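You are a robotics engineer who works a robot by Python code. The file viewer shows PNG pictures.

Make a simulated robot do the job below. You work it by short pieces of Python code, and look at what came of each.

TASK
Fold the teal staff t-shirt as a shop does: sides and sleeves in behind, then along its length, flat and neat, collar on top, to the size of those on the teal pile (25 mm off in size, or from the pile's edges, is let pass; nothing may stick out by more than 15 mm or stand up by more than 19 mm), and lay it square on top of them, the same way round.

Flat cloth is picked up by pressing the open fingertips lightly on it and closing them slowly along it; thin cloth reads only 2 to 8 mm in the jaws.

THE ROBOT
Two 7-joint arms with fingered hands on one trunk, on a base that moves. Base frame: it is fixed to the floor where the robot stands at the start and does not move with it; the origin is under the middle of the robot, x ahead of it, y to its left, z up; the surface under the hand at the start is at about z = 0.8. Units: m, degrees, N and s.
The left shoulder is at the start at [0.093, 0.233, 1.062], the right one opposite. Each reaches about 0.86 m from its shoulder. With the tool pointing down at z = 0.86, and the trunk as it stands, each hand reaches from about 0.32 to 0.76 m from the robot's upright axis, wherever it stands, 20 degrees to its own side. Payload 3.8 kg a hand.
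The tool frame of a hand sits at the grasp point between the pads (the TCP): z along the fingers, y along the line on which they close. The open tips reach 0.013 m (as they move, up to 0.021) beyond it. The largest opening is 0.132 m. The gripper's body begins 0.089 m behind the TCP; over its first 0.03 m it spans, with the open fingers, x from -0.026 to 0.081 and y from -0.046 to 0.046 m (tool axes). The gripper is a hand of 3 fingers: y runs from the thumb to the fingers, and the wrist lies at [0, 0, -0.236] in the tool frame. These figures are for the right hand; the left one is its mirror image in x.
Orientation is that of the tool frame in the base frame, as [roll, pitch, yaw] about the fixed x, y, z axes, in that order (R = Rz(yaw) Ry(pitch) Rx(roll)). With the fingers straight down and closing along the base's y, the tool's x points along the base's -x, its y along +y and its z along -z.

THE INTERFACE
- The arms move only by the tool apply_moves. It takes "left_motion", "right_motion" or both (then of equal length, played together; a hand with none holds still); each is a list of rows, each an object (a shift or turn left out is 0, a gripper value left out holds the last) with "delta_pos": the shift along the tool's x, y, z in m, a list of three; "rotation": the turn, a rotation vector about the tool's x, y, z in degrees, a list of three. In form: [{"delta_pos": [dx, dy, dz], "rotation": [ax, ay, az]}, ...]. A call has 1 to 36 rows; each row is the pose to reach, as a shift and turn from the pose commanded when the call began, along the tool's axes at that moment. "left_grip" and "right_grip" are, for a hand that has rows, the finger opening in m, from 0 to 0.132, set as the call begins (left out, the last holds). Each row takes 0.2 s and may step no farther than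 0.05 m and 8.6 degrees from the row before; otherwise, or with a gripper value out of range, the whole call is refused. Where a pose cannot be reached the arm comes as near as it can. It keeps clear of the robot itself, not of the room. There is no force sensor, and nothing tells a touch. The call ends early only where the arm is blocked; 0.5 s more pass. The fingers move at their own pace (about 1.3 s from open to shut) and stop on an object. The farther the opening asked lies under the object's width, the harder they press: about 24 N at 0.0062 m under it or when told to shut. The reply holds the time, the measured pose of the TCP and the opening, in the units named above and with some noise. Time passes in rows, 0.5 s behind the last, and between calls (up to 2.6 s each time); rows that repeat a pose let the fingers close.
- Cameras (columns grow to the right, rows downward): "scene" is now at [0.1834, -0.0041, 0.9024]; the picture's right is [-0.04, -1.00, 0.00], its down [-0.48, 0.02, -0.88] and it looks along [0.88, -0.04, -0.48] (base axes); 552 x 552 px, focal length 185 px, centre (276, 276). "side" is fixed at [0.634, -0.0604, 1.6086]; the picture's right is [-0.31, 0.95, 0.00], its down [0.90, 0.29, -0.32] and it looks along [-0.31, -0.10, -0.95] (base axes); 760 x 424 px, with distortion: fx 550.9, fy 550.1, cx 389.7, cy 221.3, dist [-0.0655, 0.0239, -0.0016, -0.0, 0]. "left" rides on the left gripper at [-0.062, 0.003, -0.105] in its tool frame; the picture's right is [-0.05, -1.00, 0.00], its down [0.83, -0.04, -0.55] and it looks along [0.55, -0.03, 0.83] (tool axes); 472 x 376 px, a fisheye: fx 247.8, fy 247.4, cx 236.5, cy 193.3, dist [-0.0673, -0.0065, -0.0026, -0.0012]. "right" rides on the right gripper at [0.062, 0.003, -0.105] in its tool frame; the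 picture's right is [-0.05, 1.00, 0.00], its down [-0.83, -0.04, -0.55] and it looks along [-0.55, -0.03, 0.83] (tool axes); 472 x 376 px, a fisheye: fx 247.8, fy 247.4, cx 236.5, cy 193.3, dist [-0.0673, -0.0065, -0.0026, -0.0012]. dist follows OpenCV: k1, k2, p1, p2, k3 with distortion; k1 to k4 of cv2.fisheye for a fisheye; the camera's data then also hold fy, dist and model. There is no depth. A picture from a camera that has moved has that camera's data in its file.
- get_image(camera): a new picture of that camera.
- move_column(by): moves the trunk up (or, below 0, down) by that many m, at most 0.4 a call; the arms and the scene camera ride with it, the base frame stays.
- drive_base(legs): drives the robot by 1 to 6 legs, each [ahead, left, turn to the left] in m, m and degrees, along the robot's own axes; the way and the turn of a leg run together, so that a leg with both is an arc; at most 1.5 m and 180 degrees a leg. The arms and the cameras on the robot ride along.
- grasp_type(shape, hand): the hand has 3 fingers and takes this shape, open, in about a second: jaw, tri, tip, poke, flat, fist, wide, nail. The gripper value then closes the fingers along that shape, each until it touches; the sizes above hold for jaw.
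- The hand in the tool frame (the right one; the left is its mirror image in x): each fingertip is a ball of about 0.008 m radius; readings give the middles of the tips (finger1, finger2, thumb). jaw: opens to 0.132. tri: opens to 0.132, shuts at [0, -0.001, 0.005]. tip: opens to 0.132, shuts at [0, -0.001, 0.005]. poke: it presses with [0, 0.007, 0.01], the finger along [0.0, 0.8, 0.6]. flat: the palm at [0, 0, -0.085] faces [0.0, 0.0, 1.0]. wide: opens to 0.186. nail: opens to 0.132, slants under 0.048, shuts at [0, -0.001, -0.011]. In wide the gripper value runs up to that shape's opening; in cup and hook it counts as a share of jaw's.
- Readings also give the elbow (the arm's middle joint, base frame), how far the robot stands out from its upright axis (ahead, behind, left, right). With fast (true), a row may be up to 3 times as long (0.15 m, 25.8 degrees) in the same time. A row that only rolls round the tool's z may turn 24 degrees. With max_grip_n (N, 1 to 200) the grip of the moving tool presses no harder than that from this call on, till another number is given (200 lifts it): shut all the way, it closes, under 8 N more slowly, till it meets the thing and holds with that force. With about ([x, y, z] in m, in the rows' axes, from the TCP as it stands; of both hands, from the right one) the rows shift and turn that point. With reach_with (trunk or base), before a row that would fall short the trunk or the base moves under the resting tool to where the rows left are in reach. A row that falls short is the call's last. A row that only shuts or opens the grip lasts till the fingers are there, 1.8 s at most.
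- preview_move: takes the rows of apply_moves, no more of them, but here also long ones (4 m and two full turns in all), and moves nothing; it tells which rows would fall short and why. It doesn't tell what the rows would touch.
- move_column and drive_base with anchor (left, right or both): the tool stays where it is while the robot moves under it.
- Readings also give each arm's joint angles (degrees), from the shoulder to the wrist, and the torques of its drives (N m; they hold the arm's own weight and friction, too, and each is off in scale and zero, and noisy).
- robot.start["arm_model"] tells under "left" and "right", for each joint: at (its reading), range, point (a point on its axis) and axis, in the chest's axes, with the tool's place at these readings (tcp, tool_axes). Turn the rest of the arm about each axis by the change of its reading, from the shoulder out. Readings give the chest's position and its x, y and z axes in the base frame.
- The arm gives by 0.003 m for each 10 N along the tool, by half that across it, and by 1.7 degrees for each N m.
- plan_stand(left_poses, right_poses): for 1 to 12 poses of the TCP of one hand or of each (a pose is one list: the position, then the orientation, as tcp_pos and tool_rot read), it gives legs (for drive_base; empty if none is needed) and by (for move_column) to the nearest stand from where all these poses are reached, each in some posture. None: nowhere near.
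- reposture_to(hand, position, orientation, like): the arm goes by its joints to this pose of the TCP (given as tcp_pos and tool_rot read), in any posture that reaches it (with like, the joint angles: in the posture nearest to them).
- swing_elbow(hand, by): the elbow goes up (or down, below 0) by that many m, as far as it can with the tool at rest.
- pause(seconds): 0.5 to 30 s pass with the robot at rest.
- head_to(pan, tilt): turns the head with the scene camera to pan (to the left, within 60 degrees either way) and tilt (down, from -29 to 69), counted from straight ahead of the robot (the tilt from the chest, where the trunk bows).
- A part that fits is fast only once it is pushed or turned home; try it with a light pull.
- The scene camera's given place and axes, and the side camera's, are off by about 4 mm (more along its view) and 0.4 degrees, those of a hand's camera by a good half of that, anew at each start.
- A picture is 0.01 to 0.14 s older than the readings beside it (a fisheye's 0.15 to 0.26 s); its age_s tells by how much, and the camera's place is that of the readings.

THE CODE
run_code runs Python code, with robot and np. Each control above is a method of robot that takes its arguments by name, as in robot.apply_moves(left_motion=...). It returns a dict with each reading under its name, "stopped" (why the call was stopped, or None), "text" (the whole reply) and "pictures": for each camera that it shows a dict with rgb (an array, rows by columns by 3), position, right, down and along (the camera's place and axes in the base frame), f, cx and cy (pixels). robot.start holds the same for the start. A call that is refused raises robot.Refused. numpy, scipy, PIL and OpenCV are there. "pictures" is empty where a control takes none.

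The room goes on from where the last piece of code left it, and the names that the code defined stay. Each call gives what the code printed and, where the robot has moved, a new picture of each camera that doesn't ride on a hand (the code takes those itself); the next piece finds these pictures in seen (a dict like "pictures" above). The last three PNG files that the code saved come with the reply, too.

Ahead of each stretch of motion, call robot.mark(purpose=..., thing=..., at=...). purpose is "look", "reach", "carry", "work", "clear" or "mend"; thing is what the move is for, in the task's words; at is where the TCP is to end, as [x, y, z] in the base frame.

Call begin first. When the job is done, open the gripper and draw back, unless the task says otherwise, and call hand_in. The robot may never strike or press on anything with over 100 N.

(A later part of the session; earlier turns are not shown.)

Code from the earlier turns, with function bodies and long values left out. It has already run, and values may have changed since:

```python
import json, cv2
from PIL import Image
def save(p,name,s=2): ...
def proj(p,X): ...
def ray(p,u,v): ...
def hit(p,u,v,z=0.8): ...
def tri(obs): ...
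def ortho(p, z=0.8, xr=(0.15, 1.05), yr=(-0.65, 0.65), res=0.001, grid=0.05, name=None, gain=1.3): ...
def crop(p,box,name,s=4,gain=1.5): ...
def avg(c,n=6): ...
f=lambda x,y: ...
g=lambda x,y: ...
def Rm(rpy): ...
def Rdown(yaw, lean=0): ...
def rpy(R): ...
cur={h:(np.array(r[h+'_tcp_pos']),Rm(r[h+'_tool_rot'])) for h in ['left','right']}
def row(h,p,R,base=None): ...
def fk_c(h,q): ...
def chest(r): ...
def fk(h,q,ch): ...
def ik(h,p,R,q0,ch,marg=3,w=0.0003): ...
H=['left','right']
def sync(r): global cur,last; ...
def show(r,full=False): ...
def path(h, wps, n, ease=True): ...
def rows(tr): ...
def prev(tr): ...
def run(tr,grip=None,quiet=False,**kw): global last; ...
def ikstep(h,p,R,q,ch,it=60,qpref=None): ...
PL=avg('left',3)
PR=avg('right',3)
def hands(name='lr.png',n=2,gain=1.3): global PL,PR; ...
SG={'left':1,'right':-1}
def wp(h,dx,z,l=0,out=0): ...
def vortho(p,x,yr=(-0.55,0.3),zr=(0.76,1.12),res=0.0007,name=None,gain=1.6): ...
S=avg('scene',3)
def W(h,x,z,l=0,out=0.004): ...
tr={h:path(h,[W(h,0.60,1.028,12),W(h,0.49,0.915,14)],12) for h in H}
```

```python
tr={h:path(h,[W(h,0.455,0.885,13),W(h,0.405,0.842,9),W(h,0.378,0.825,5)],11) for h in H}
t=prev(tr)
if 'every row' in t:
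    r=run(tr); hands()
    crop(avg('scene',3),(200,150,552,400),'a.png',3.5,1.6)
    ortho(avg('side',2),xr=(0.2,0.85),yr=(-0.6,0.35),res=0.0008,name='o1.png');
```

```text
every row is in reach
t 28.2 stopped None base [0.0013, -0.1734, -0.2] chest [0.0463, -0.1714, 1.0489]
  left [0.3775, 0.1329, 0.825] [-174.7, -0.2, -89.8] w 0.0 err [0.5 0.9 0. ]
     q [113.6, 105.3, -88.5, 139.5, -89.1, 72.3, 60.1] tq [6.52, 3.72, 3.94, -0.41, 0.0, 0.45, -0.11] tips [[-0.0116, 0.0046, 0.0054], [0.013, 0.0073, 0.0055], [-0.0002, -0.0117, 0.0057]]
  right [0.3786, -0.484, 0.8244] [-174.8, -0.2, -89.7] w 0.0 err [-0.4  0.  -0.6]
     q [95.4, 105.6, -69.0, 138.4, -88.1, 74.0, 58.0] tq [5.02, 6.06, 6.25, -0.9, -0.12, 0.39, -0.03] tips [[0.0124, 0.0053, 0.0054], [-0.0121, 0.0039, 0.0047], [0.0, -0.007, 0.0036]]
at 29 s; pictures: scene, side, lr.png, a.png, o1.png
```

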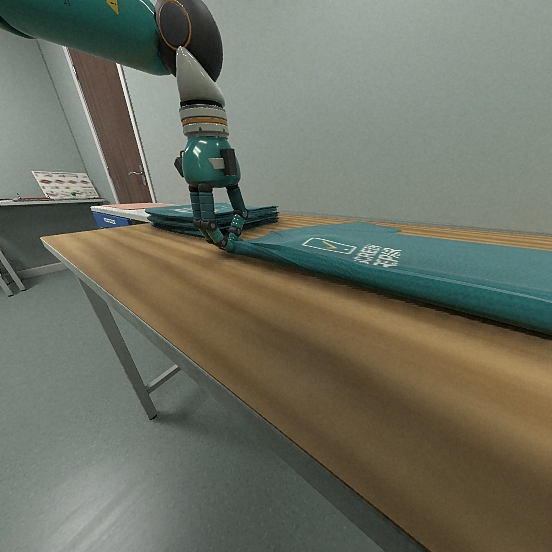

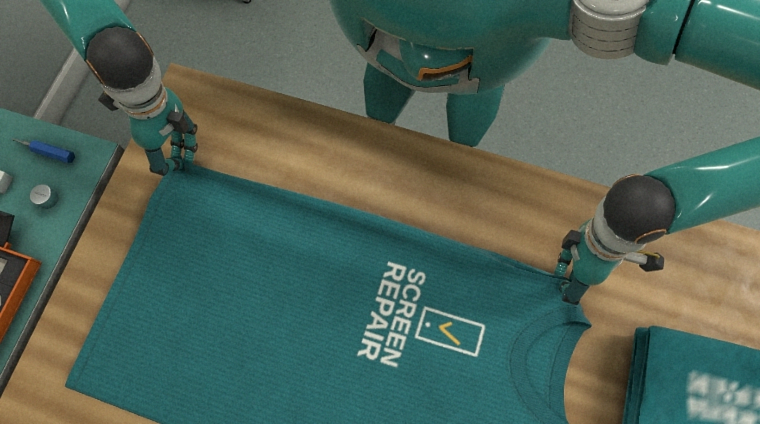

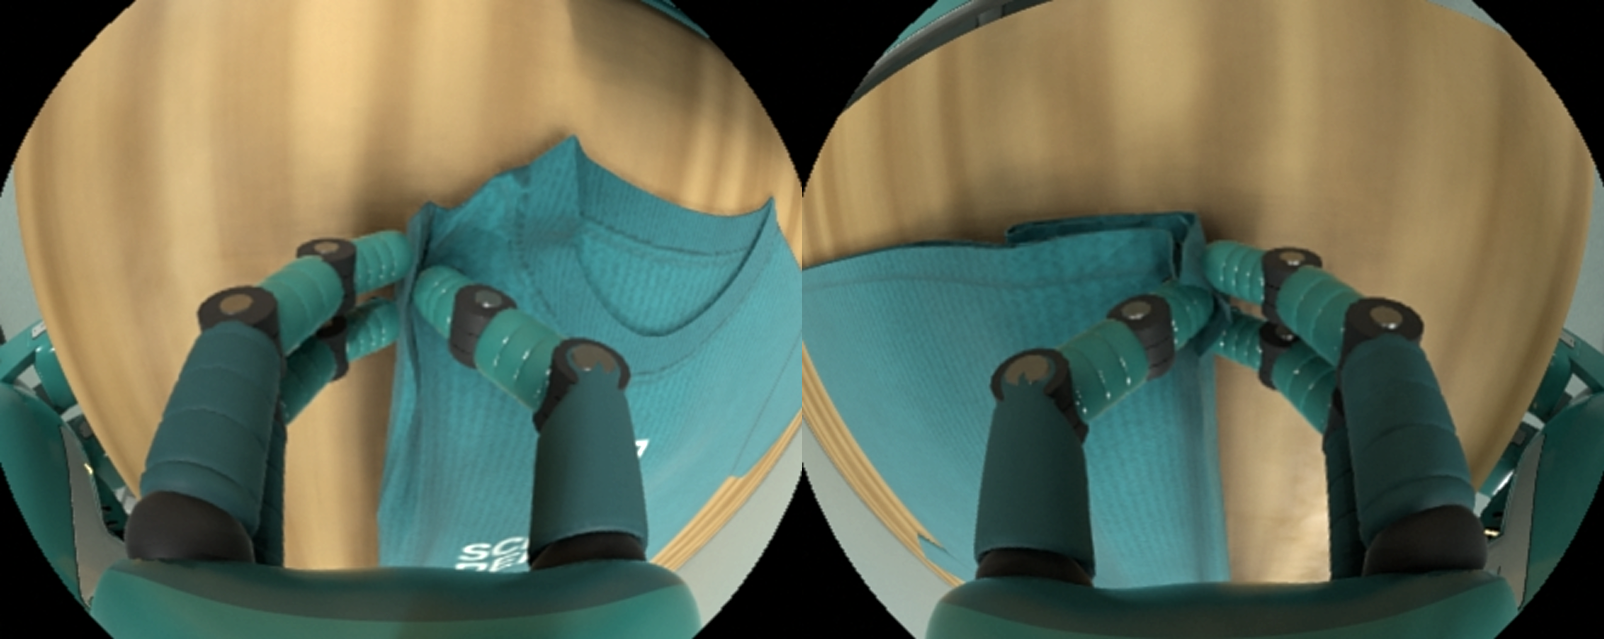

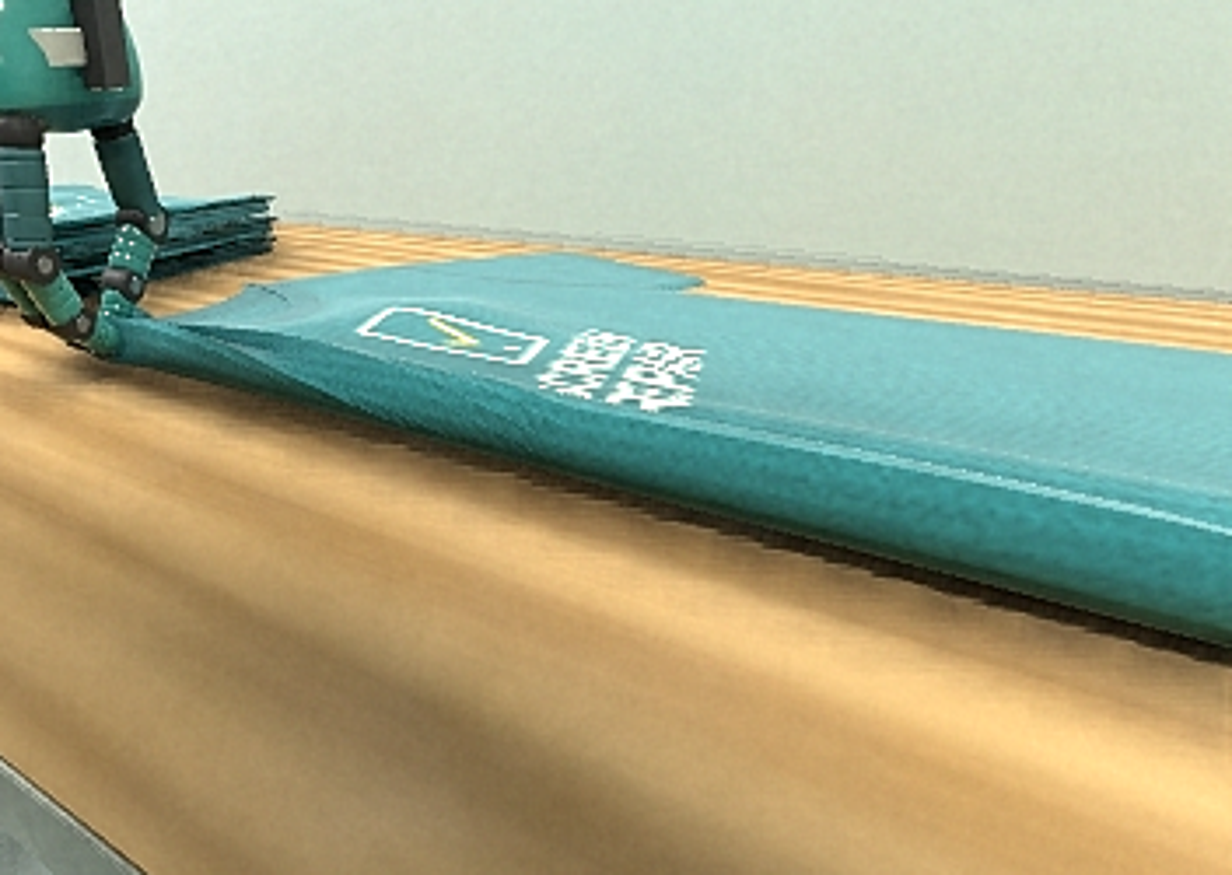

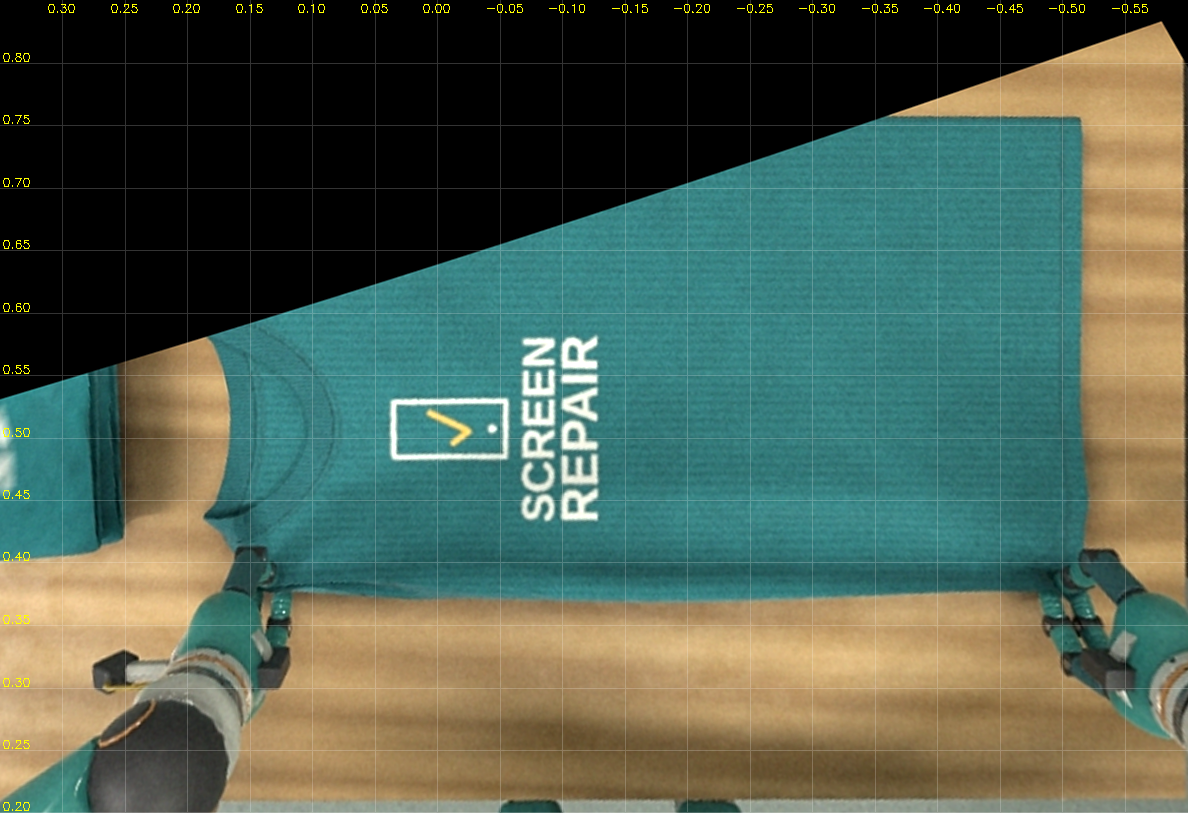

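```python
robot.mark(purpose="clear",thing="near fold of the t-shirt",at=[0.385,-0.482,0.88])
tr={h:[W(h,0.378,0.825,5,0.002),W(h,0.377,0.827,4,0.002),W(h,0.376,0.833,3,0.002),W(h,0.376,0.848,2,0.002),W(h,0.38,0.868,1,0.002),W(h,0.39,0.88,0,0.002)] for h in H}
r=run(tr,grip=0.03); hands()
crop(avg('scene',3),(200,150,552,400),'a.png',3.5,1.6)
ortho(avg('side',2),z=0.805,xr=(0.2,0.85),yr=(-0.6,0.35),res=0.0008,name='o1.png');
```

```text
t 30.2 stopped None base [0.0013, -0.1734, -0.2] chest [0.0464, -0.1715, 1.049]
  left [0.3899, 0.1306, 0.8802] [179.9, 0.2, -90.0] w 0.0321 err [0.9 0.6 0.2]
     q [124.6, 102.2, -88.8, 131.5, -75.7, 83.2, 55.0] tq [6.5, 1.89, 4.93, -0.42, -0.11, 0.07, -0.06] tips [[-0.0117, 0.0222, 0.0058], [0.0127, 0.0228, 0.0056], [-0.0001, -0.0249, 0.0041]]
  right [0.3914, -0.4823, 0.88] [180.0, 0.0, -89.7] w 0.0297 err [ 0.4 -0.3  0. ]
     q [101.5, 102.3, -63.5, 130.2, -75.6, 86.4, 53.6] tq [6.57, 4.77, 7.27, -0.81, -0.01, 0.08, 0.03] tips [[0.0118, 0.0231, 0.0051], [-0.0126, 0.023, 0.0049], [0.0005, -0.0248, 0.0046]]
at 30 s; pictures: scene, side, lr.png, a.png, o1.png
```

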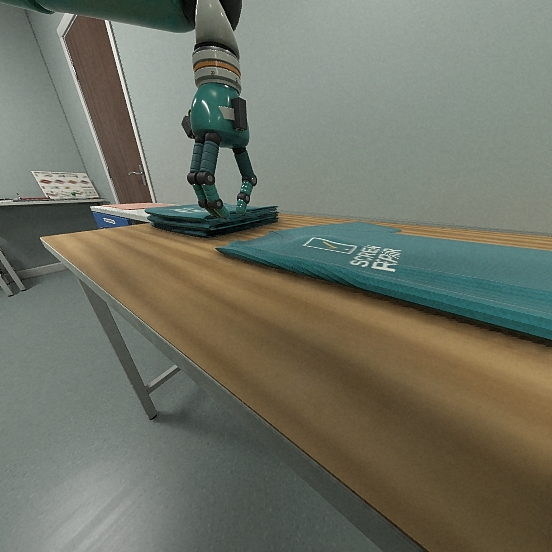

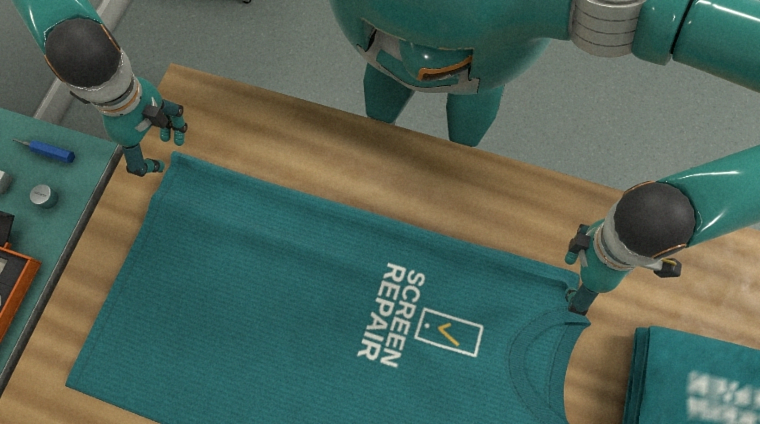

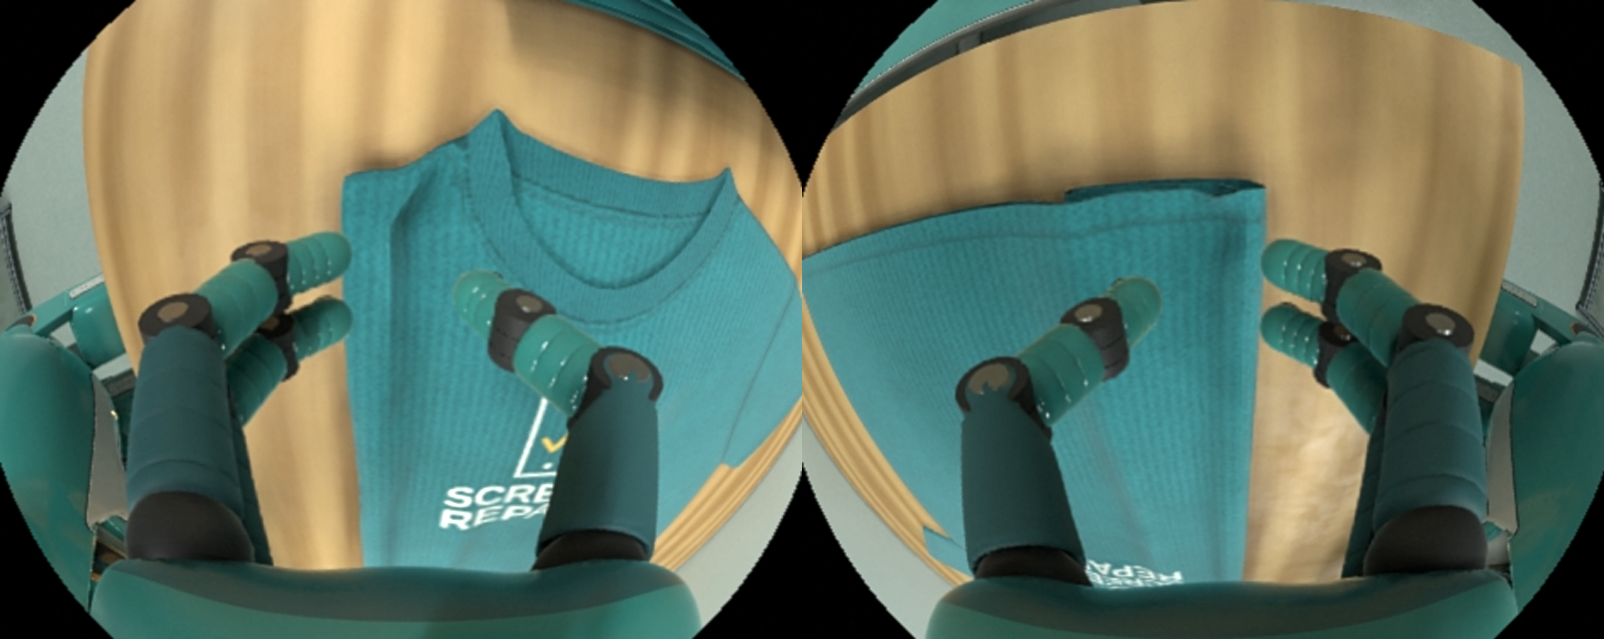

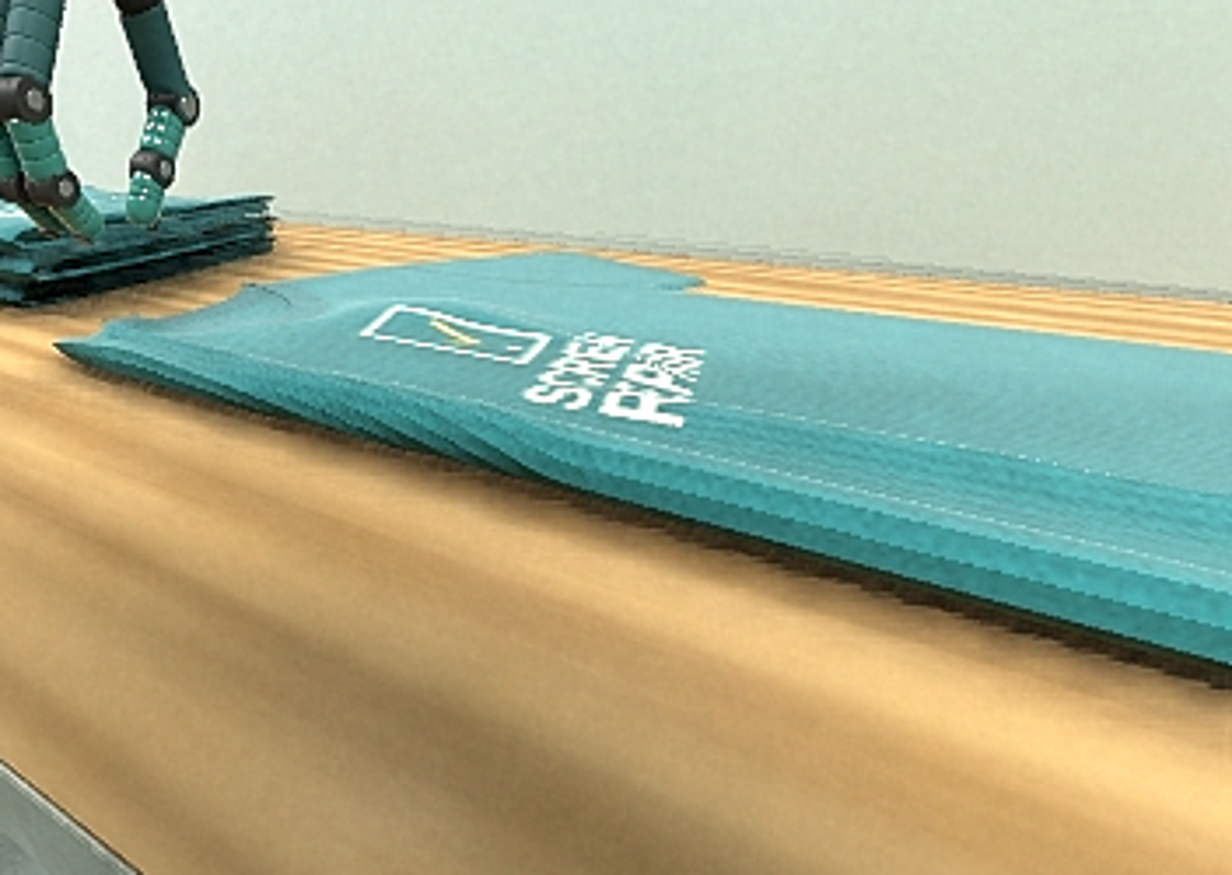

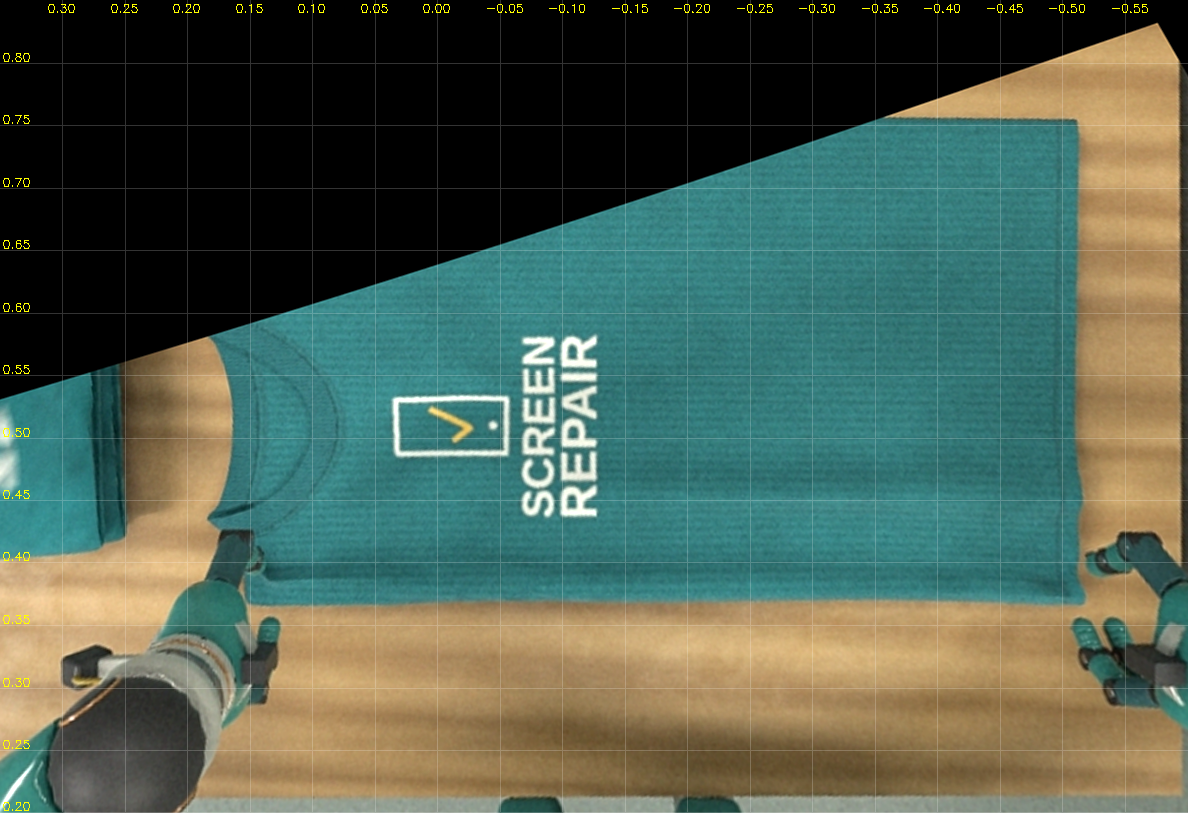

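```python
robot.mark(purpose="reach",thing="far side of the t-shirt, at shoulder and hem",at=[0.637,-0.480,0.813])
G={'left':np.array([0.633,0.132]),'right':np.array([0.637,-0.480])}
tr={h:path(h,[((0.58,G[h][1],0.878),Rdown(180)),((*G[h],0.845),Rdown(180))],10) for h in H}
t=prev(tr)
if 'every row' in t:
    r=run(tr,grip=0.046); hands()
    a=ortho(PL,z=0.802,xr=(0.33,0.88),yr=(-0.1,0.25),res=0.0006);b=ortho(PR,z=0.802,xr=(0.33,0.88),yr=(-0.6,-0.25),res=0.0006)
    Image.fromarray(np.hstack([a,b])).save('o.png')
```

```text
every row is in reach
t 32.7 stopped None base [0.0012, -0.1734, -0.2] chest [0.0463, -0.1715, 1.0498]
  left [0.6338, 0.1333, 0.8449] [180.0, -0.1, -89.9] w 0.0472 err [ 0.8  1.3 -0.1]
     q [118.5, 66.4, -90.1, 68.8, -76.2, 83.3, 27.3] tq [16.17, 5.41, 4.57, -0.29, -0.05, -0.01, -0.04] tips [[-0.0127, 0.0313, 0.0051], [0.0126, 0.031, 0.0045], [0.0001, -0.0314, 0.004]]
  right [0.6369, -0.4796, 0.8446] [180.0, 0.1, -89.7] w 0.045 err [-0.1  0.4 -0.4]
     q [109.1, 64.6, -72.4, 67.0, -86.3, 90.9, 26.9] tq [13.41, 5.86, 7.65, -0.28, -0.05, 0.05, 0.04] tips [[0.0119, 0.0307, 0.0044], [-0.0122, 0.0312, 0.0048], [0.0, -0.0324, 0.0042]]
at 33 s; pictures: scene, side, lr.png, o.png
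```

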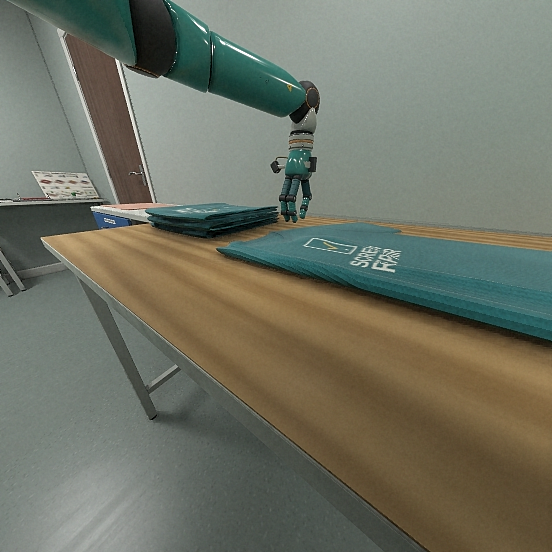

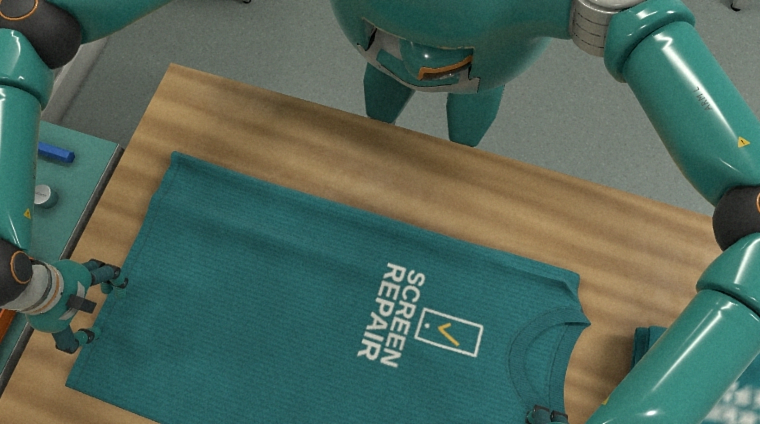

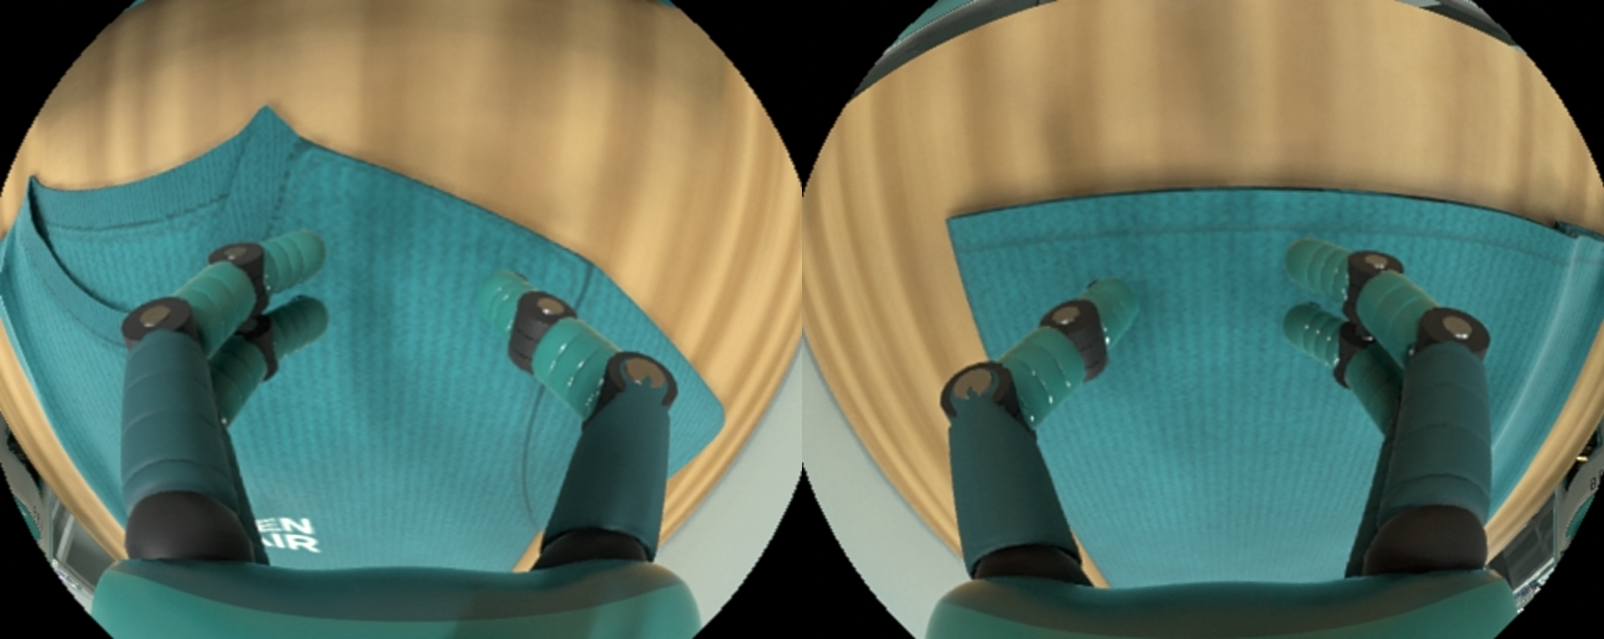

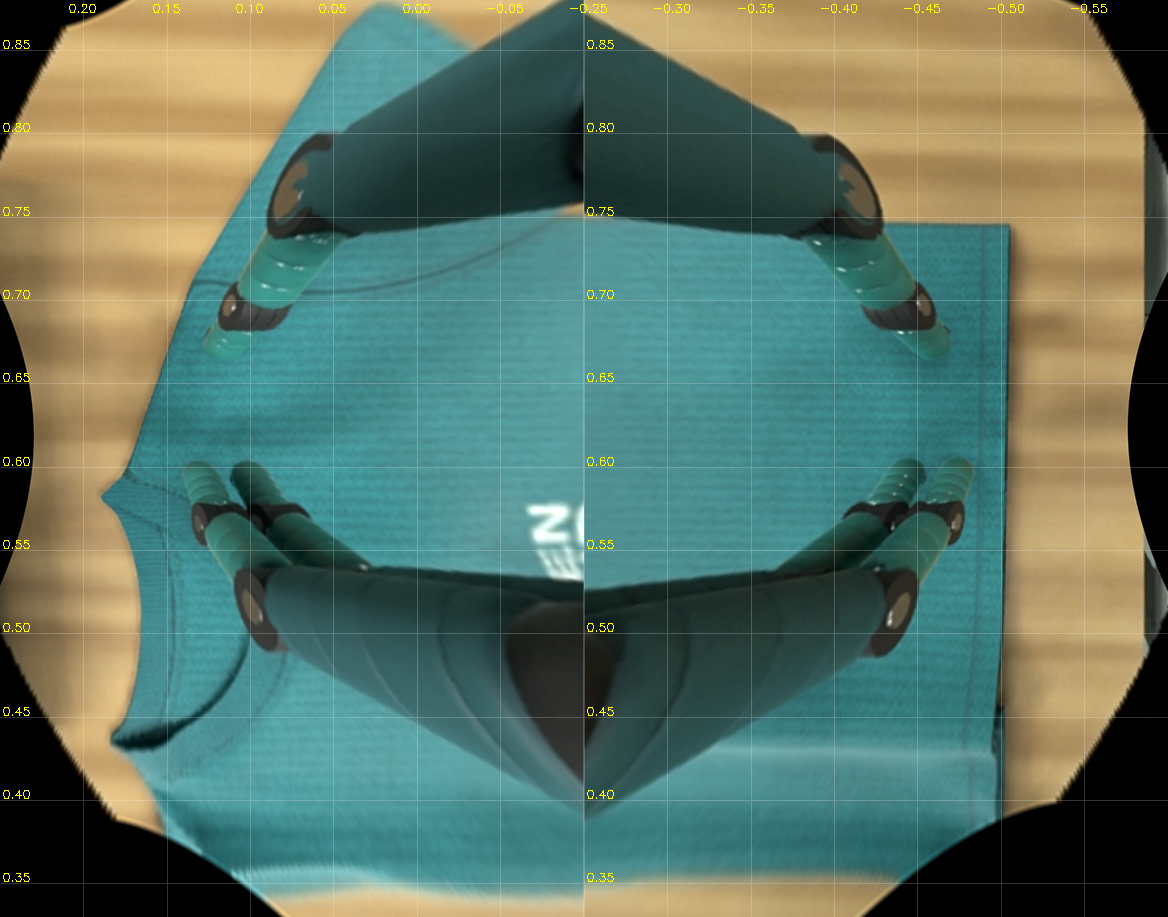

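```python
G={'left':np.array([0.635,0.132]),'right':np.array([0.634,-0.481])}
ZG={'left':0.8145,'right':0.8125}
tr={h:[(np.array([*G[h],z]),Rdown(180)) for z in (0.836,0.826,0.819,0.816,ZG[h])] for h in H}
r=run(tr)
```

```text
t 34.1 stopped None base [0.0012, -0.1734, -0.2] chest [0.046, -0.1715, 1.0499]
  left [0.6356, 0.133, 0.8159] [-179.9, -0.1, -89.9] w 0.0472 err [0.6 1.  1.4]
     q [115.7, 65.3, -90.4, 68.3, -77.1, 80.4, 27.2] tq [14.39, 4.75, 4.14, -0.73, 0.06, 0.14, -0.07] tips [[-0.0127, 0.0313, 0.0051], [0.0126, 0.031, 0.0045], [0.0001, -0.0314, 0.004]]
  right [0.6342, -0.4814, 0.8145] [-179.9, 0.1, -89.7] w 0.0454 err [ 0.2 -0.4  2. ]
     q [106.0, 64.5, -72.8, 68.2, -87.1, 87.7, 27.3] tq [12.19, 4.34, 6.27, -0.66, 0.14, 0.06, -0.06] tips [[0.0119, 0.0307, 0.0044], [-0.0122, 0.0312, 0.0048], [0.0, -0.0324, 0.0042]]
at 34 s; pictures: scene, side
```

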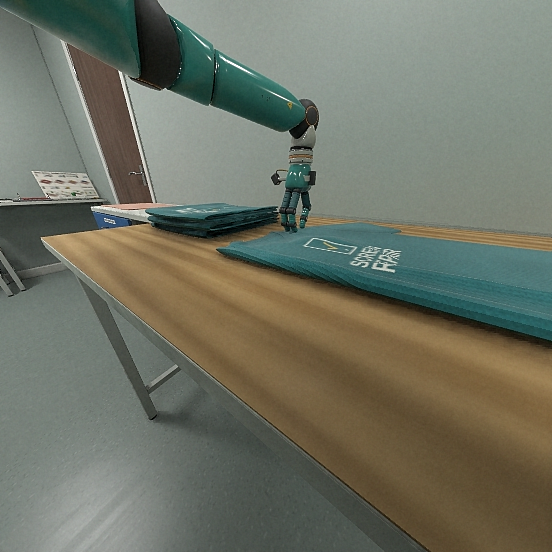

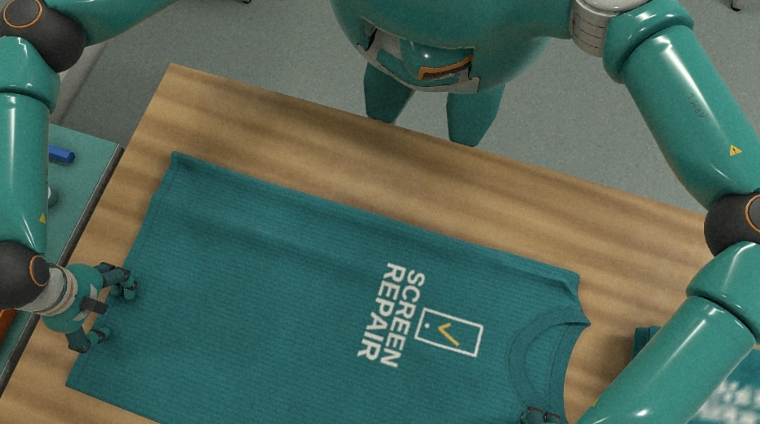

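```python
robot.mark(purpose="work",thing="pinch the t-shirt on its far fold line",at=[0.612,-0.481,0.812])
ZG={'left':0.814,'right':0.8125}
tr={h:[(np.array([G[h][0]-0.022*min(1,(i+1)/9),G[h][1],ZG[h]]),Rdown(180)) for i in range(10)] for h in H}
r=run(tr,grip=0.0,max_grip_n=7.5); hands()
```

```text
t 36.5 stopped None base [0.0012, -0.1734, -0.2] chest [0.0451, -0.1715, 1.0499]
  left [0.6126, 0.1325, 0.8177] [-179.8, -0.2, -89.9] w 0.0 err [-0.4  0.5  3.7]
     q [115.7, 69.4, -90.3, 76.4, -77.8, 79.6, 31.1] tq [12.51, 4.87, 3.26, -0.62, -0.17, -0.19, -0.01] tips [[-0.012, 0.0057, 0.0066], [0.0127, 0.0079, 0.0071], [0.0002, -0.0117, 0.0059]]
  right [0.6117, -0.4801, 0.8156] [-179.9, 0.2, -89.8] w 0.0 err [-0.3  0.9  3.1]
     q [104.8, 68.4, -72.2, 76.0, -86.7, 87.2, 31.2] tq [10.51, 5.15, 5.73, -0.88, -0.27, -0.11, -0.06] tips [[0.0117, 0.0051, 0.0061], [-0.0119, 0.006, 0.0063], [-0.0002, -0.012, 0.0052]]
at 37 s; pictures: scene, side, lr.png
```

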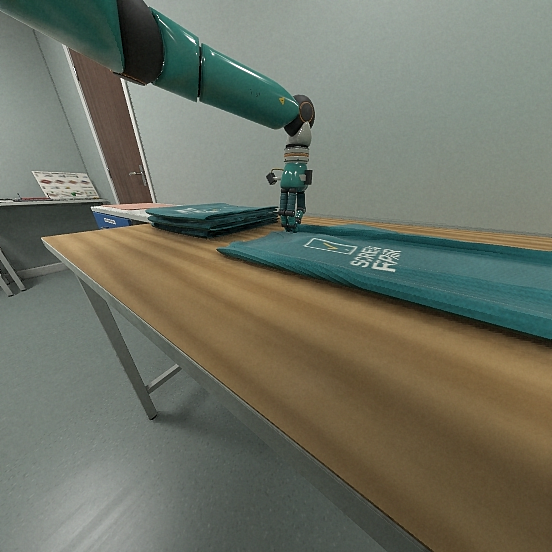

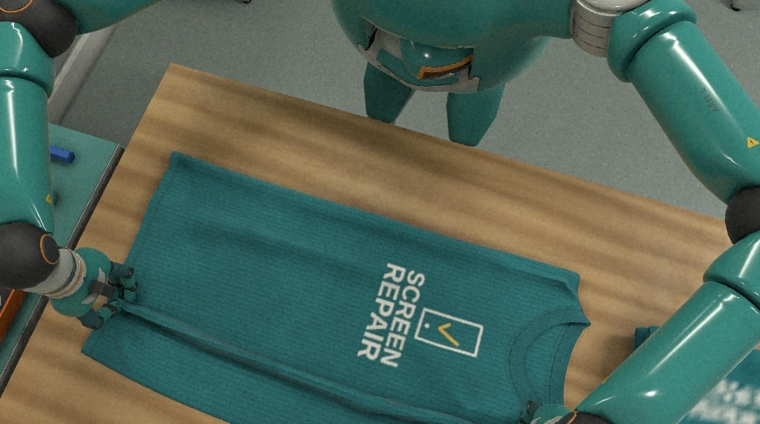

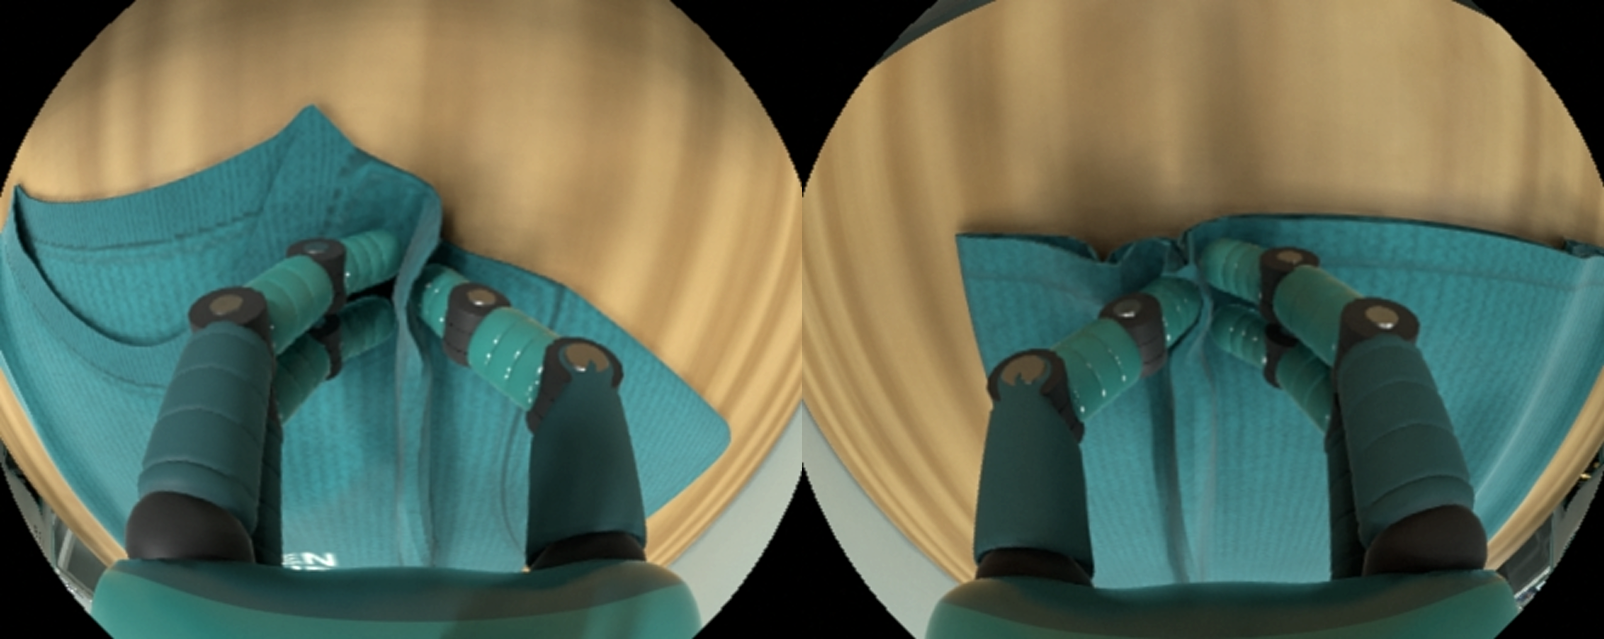

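```python
robot.mark(purpose="work",thing="fold the far side and sleeve of the t-shirt in behind",at=[0.625,-0.484,0.825])
def W(h,x,z,l=0,out=0.003): return (np.array([x+(G[h][0]-0.6345),G[h][1]+SG[h]*out,z]),Rdown(180,-l))
tr={h:[cur[h]]+path(h,[W(h,0.608,0.83,0,0.001),W(h,0.555,0.885,0,0.003)],7) for h in H}
r=run(tr,grip=0.0,max_grip_n=200); hands()
crop(PR,(130,70,340,280),'b.png',4,1.6)
```

```text
t 38.7 stopped None base [0.0013, -0.1734, -0.2] chest [0.0464, -0.1713, 1.0502]
  left [0.556, 0.1357, 0.8854] [-179.9, 0.0, -90.0] w 0.0 err [0.5 0.7 0.4]
     q [122.9, 80.3, -89.6, 92.5, -75.6, 85.4, 37.9] tq [12.57, 3.35, 4.94, -1.09, -0.06, 0.26, -0.14] tips [[-0.0116, 0.0054, 0.006], [0.0125, 0.0058, 0.0052], [0.0, -0.0111, 0.0045]]
  right [0.5545, -0.4837, 0.8851] [179.9, 0.1, -89.7] w 0.0 err [-0.   0.3  0.1]
     q [108.1, 79.1, -68.5, 92.1, -82.1, 93.6, 38.5] tq [10.98, 5.21, 8.32, -1.05, -0.03, 0.33, -0.09] tips [[0.0118, 0.0041, 0.0059], [-0.0124, 0.0044, 0.0053], [0.0001, -0.0087, 0.0046]]
at 39 s; pictures: scene, side, lr.png, b.png
```

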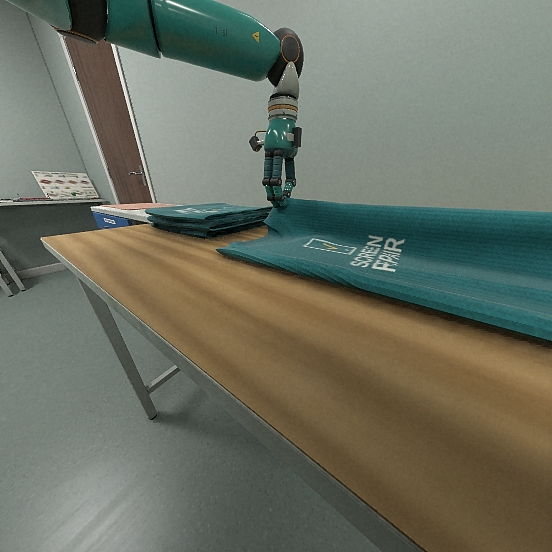

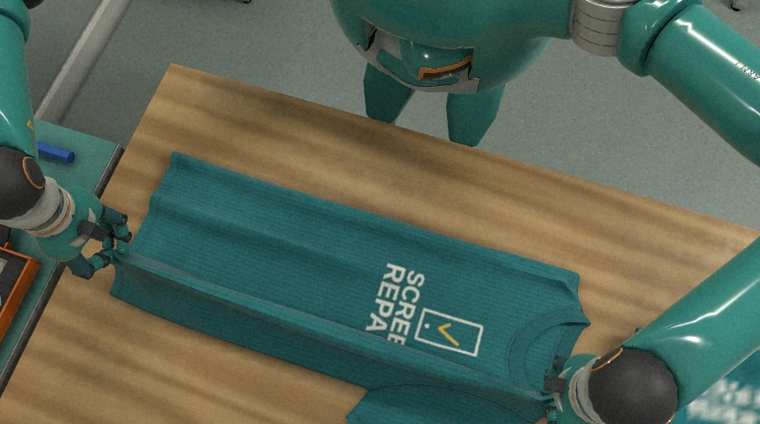

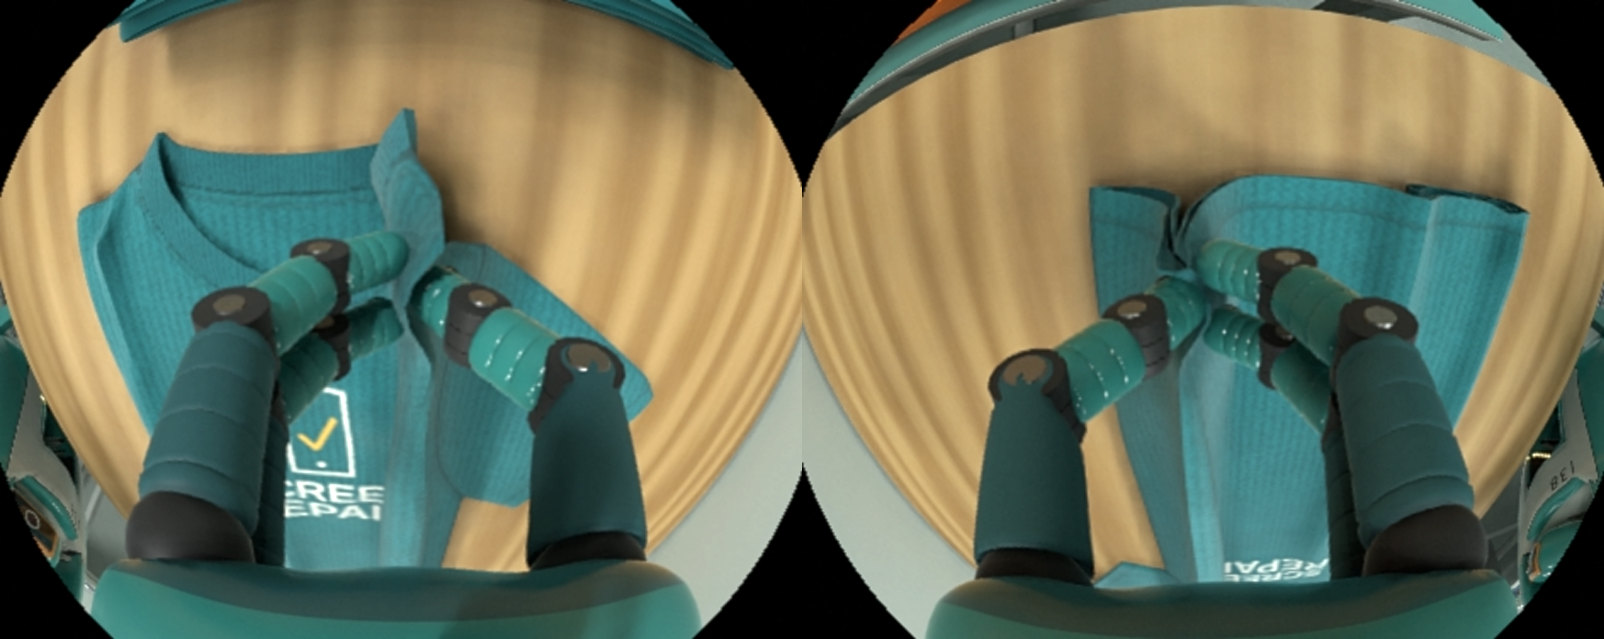

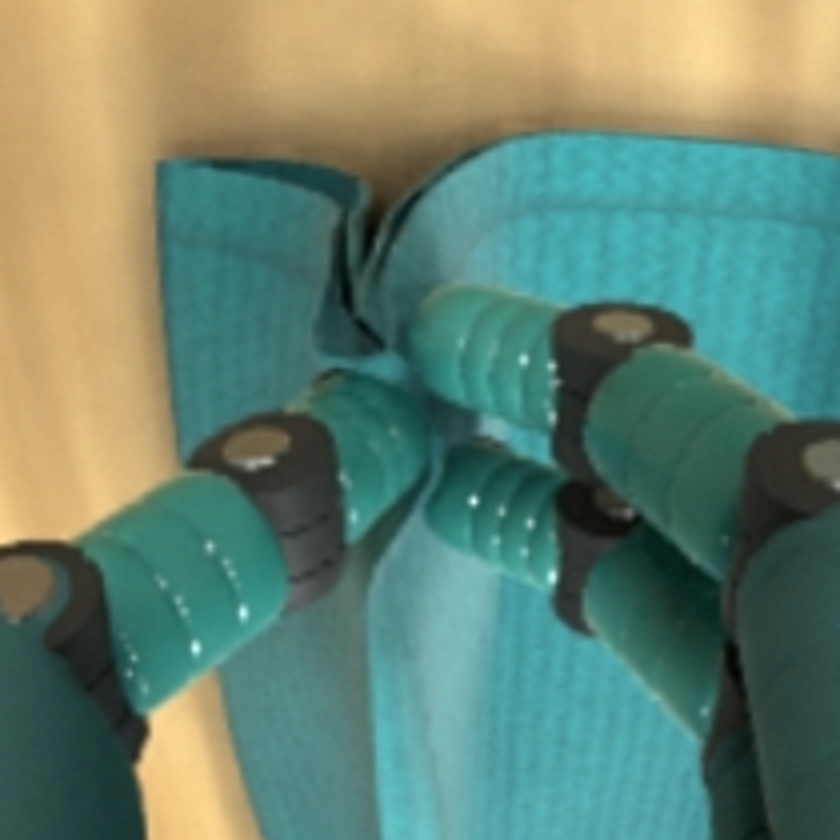

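```python
tr={h:path(h,[W(h,0.395,1.042,6,0.004)],15) for h in H}
t=prev(tr)
if 'every row' in t:
    r=run(tr); hands()
    crop(PR,(130,40,340,330),'b.png',3.5,1.6)
    crop(PL,(130,10,340,300),'a.png',3.5,1.6)
```

```text
every row is in reach
t 42.2 stopped None base [0.0013, -0.1734, -0.2] chest [0.0465, -0.1715, 1.0497]
  left [0.3959, 0.137, 1.0418] [-174.0, 0.0, -89.9] w 0.0 err [ 0.4  1.  -0.2]
     q [139.2, 101.8, -74.5, 120.6, -62.5, 104.1, 53.5] tq [6.92, -0.71, 4.19, -2.33, -0.14, 0.27, -0.09] tips [[-0.0116, 0.0054, 0.006], [0.0125, 0.0058, 0.0052], [0.0, -0.0111, 0.0045]]
  right [0.3942, -0.4851, 1.0415] [-174.1, 0.1, -89.7] w 0.0 err [-0.3 -0.1 -0.5]
     q [122.4, 101.4, -55.7, 120.0, -62.6, 106.8, 53.3] tq [6.6, 1.88, 6.78, -1.94, -0.12, 0.36, 0.02] tips [[0.0118, 0.0041, 0.0059], [-0.0124, 0.0044, 0.0053], [0.0001, -0.0087, 0.0046]]
at 42 s; pictures: scene, side, lr.png, b.png, a.png
```

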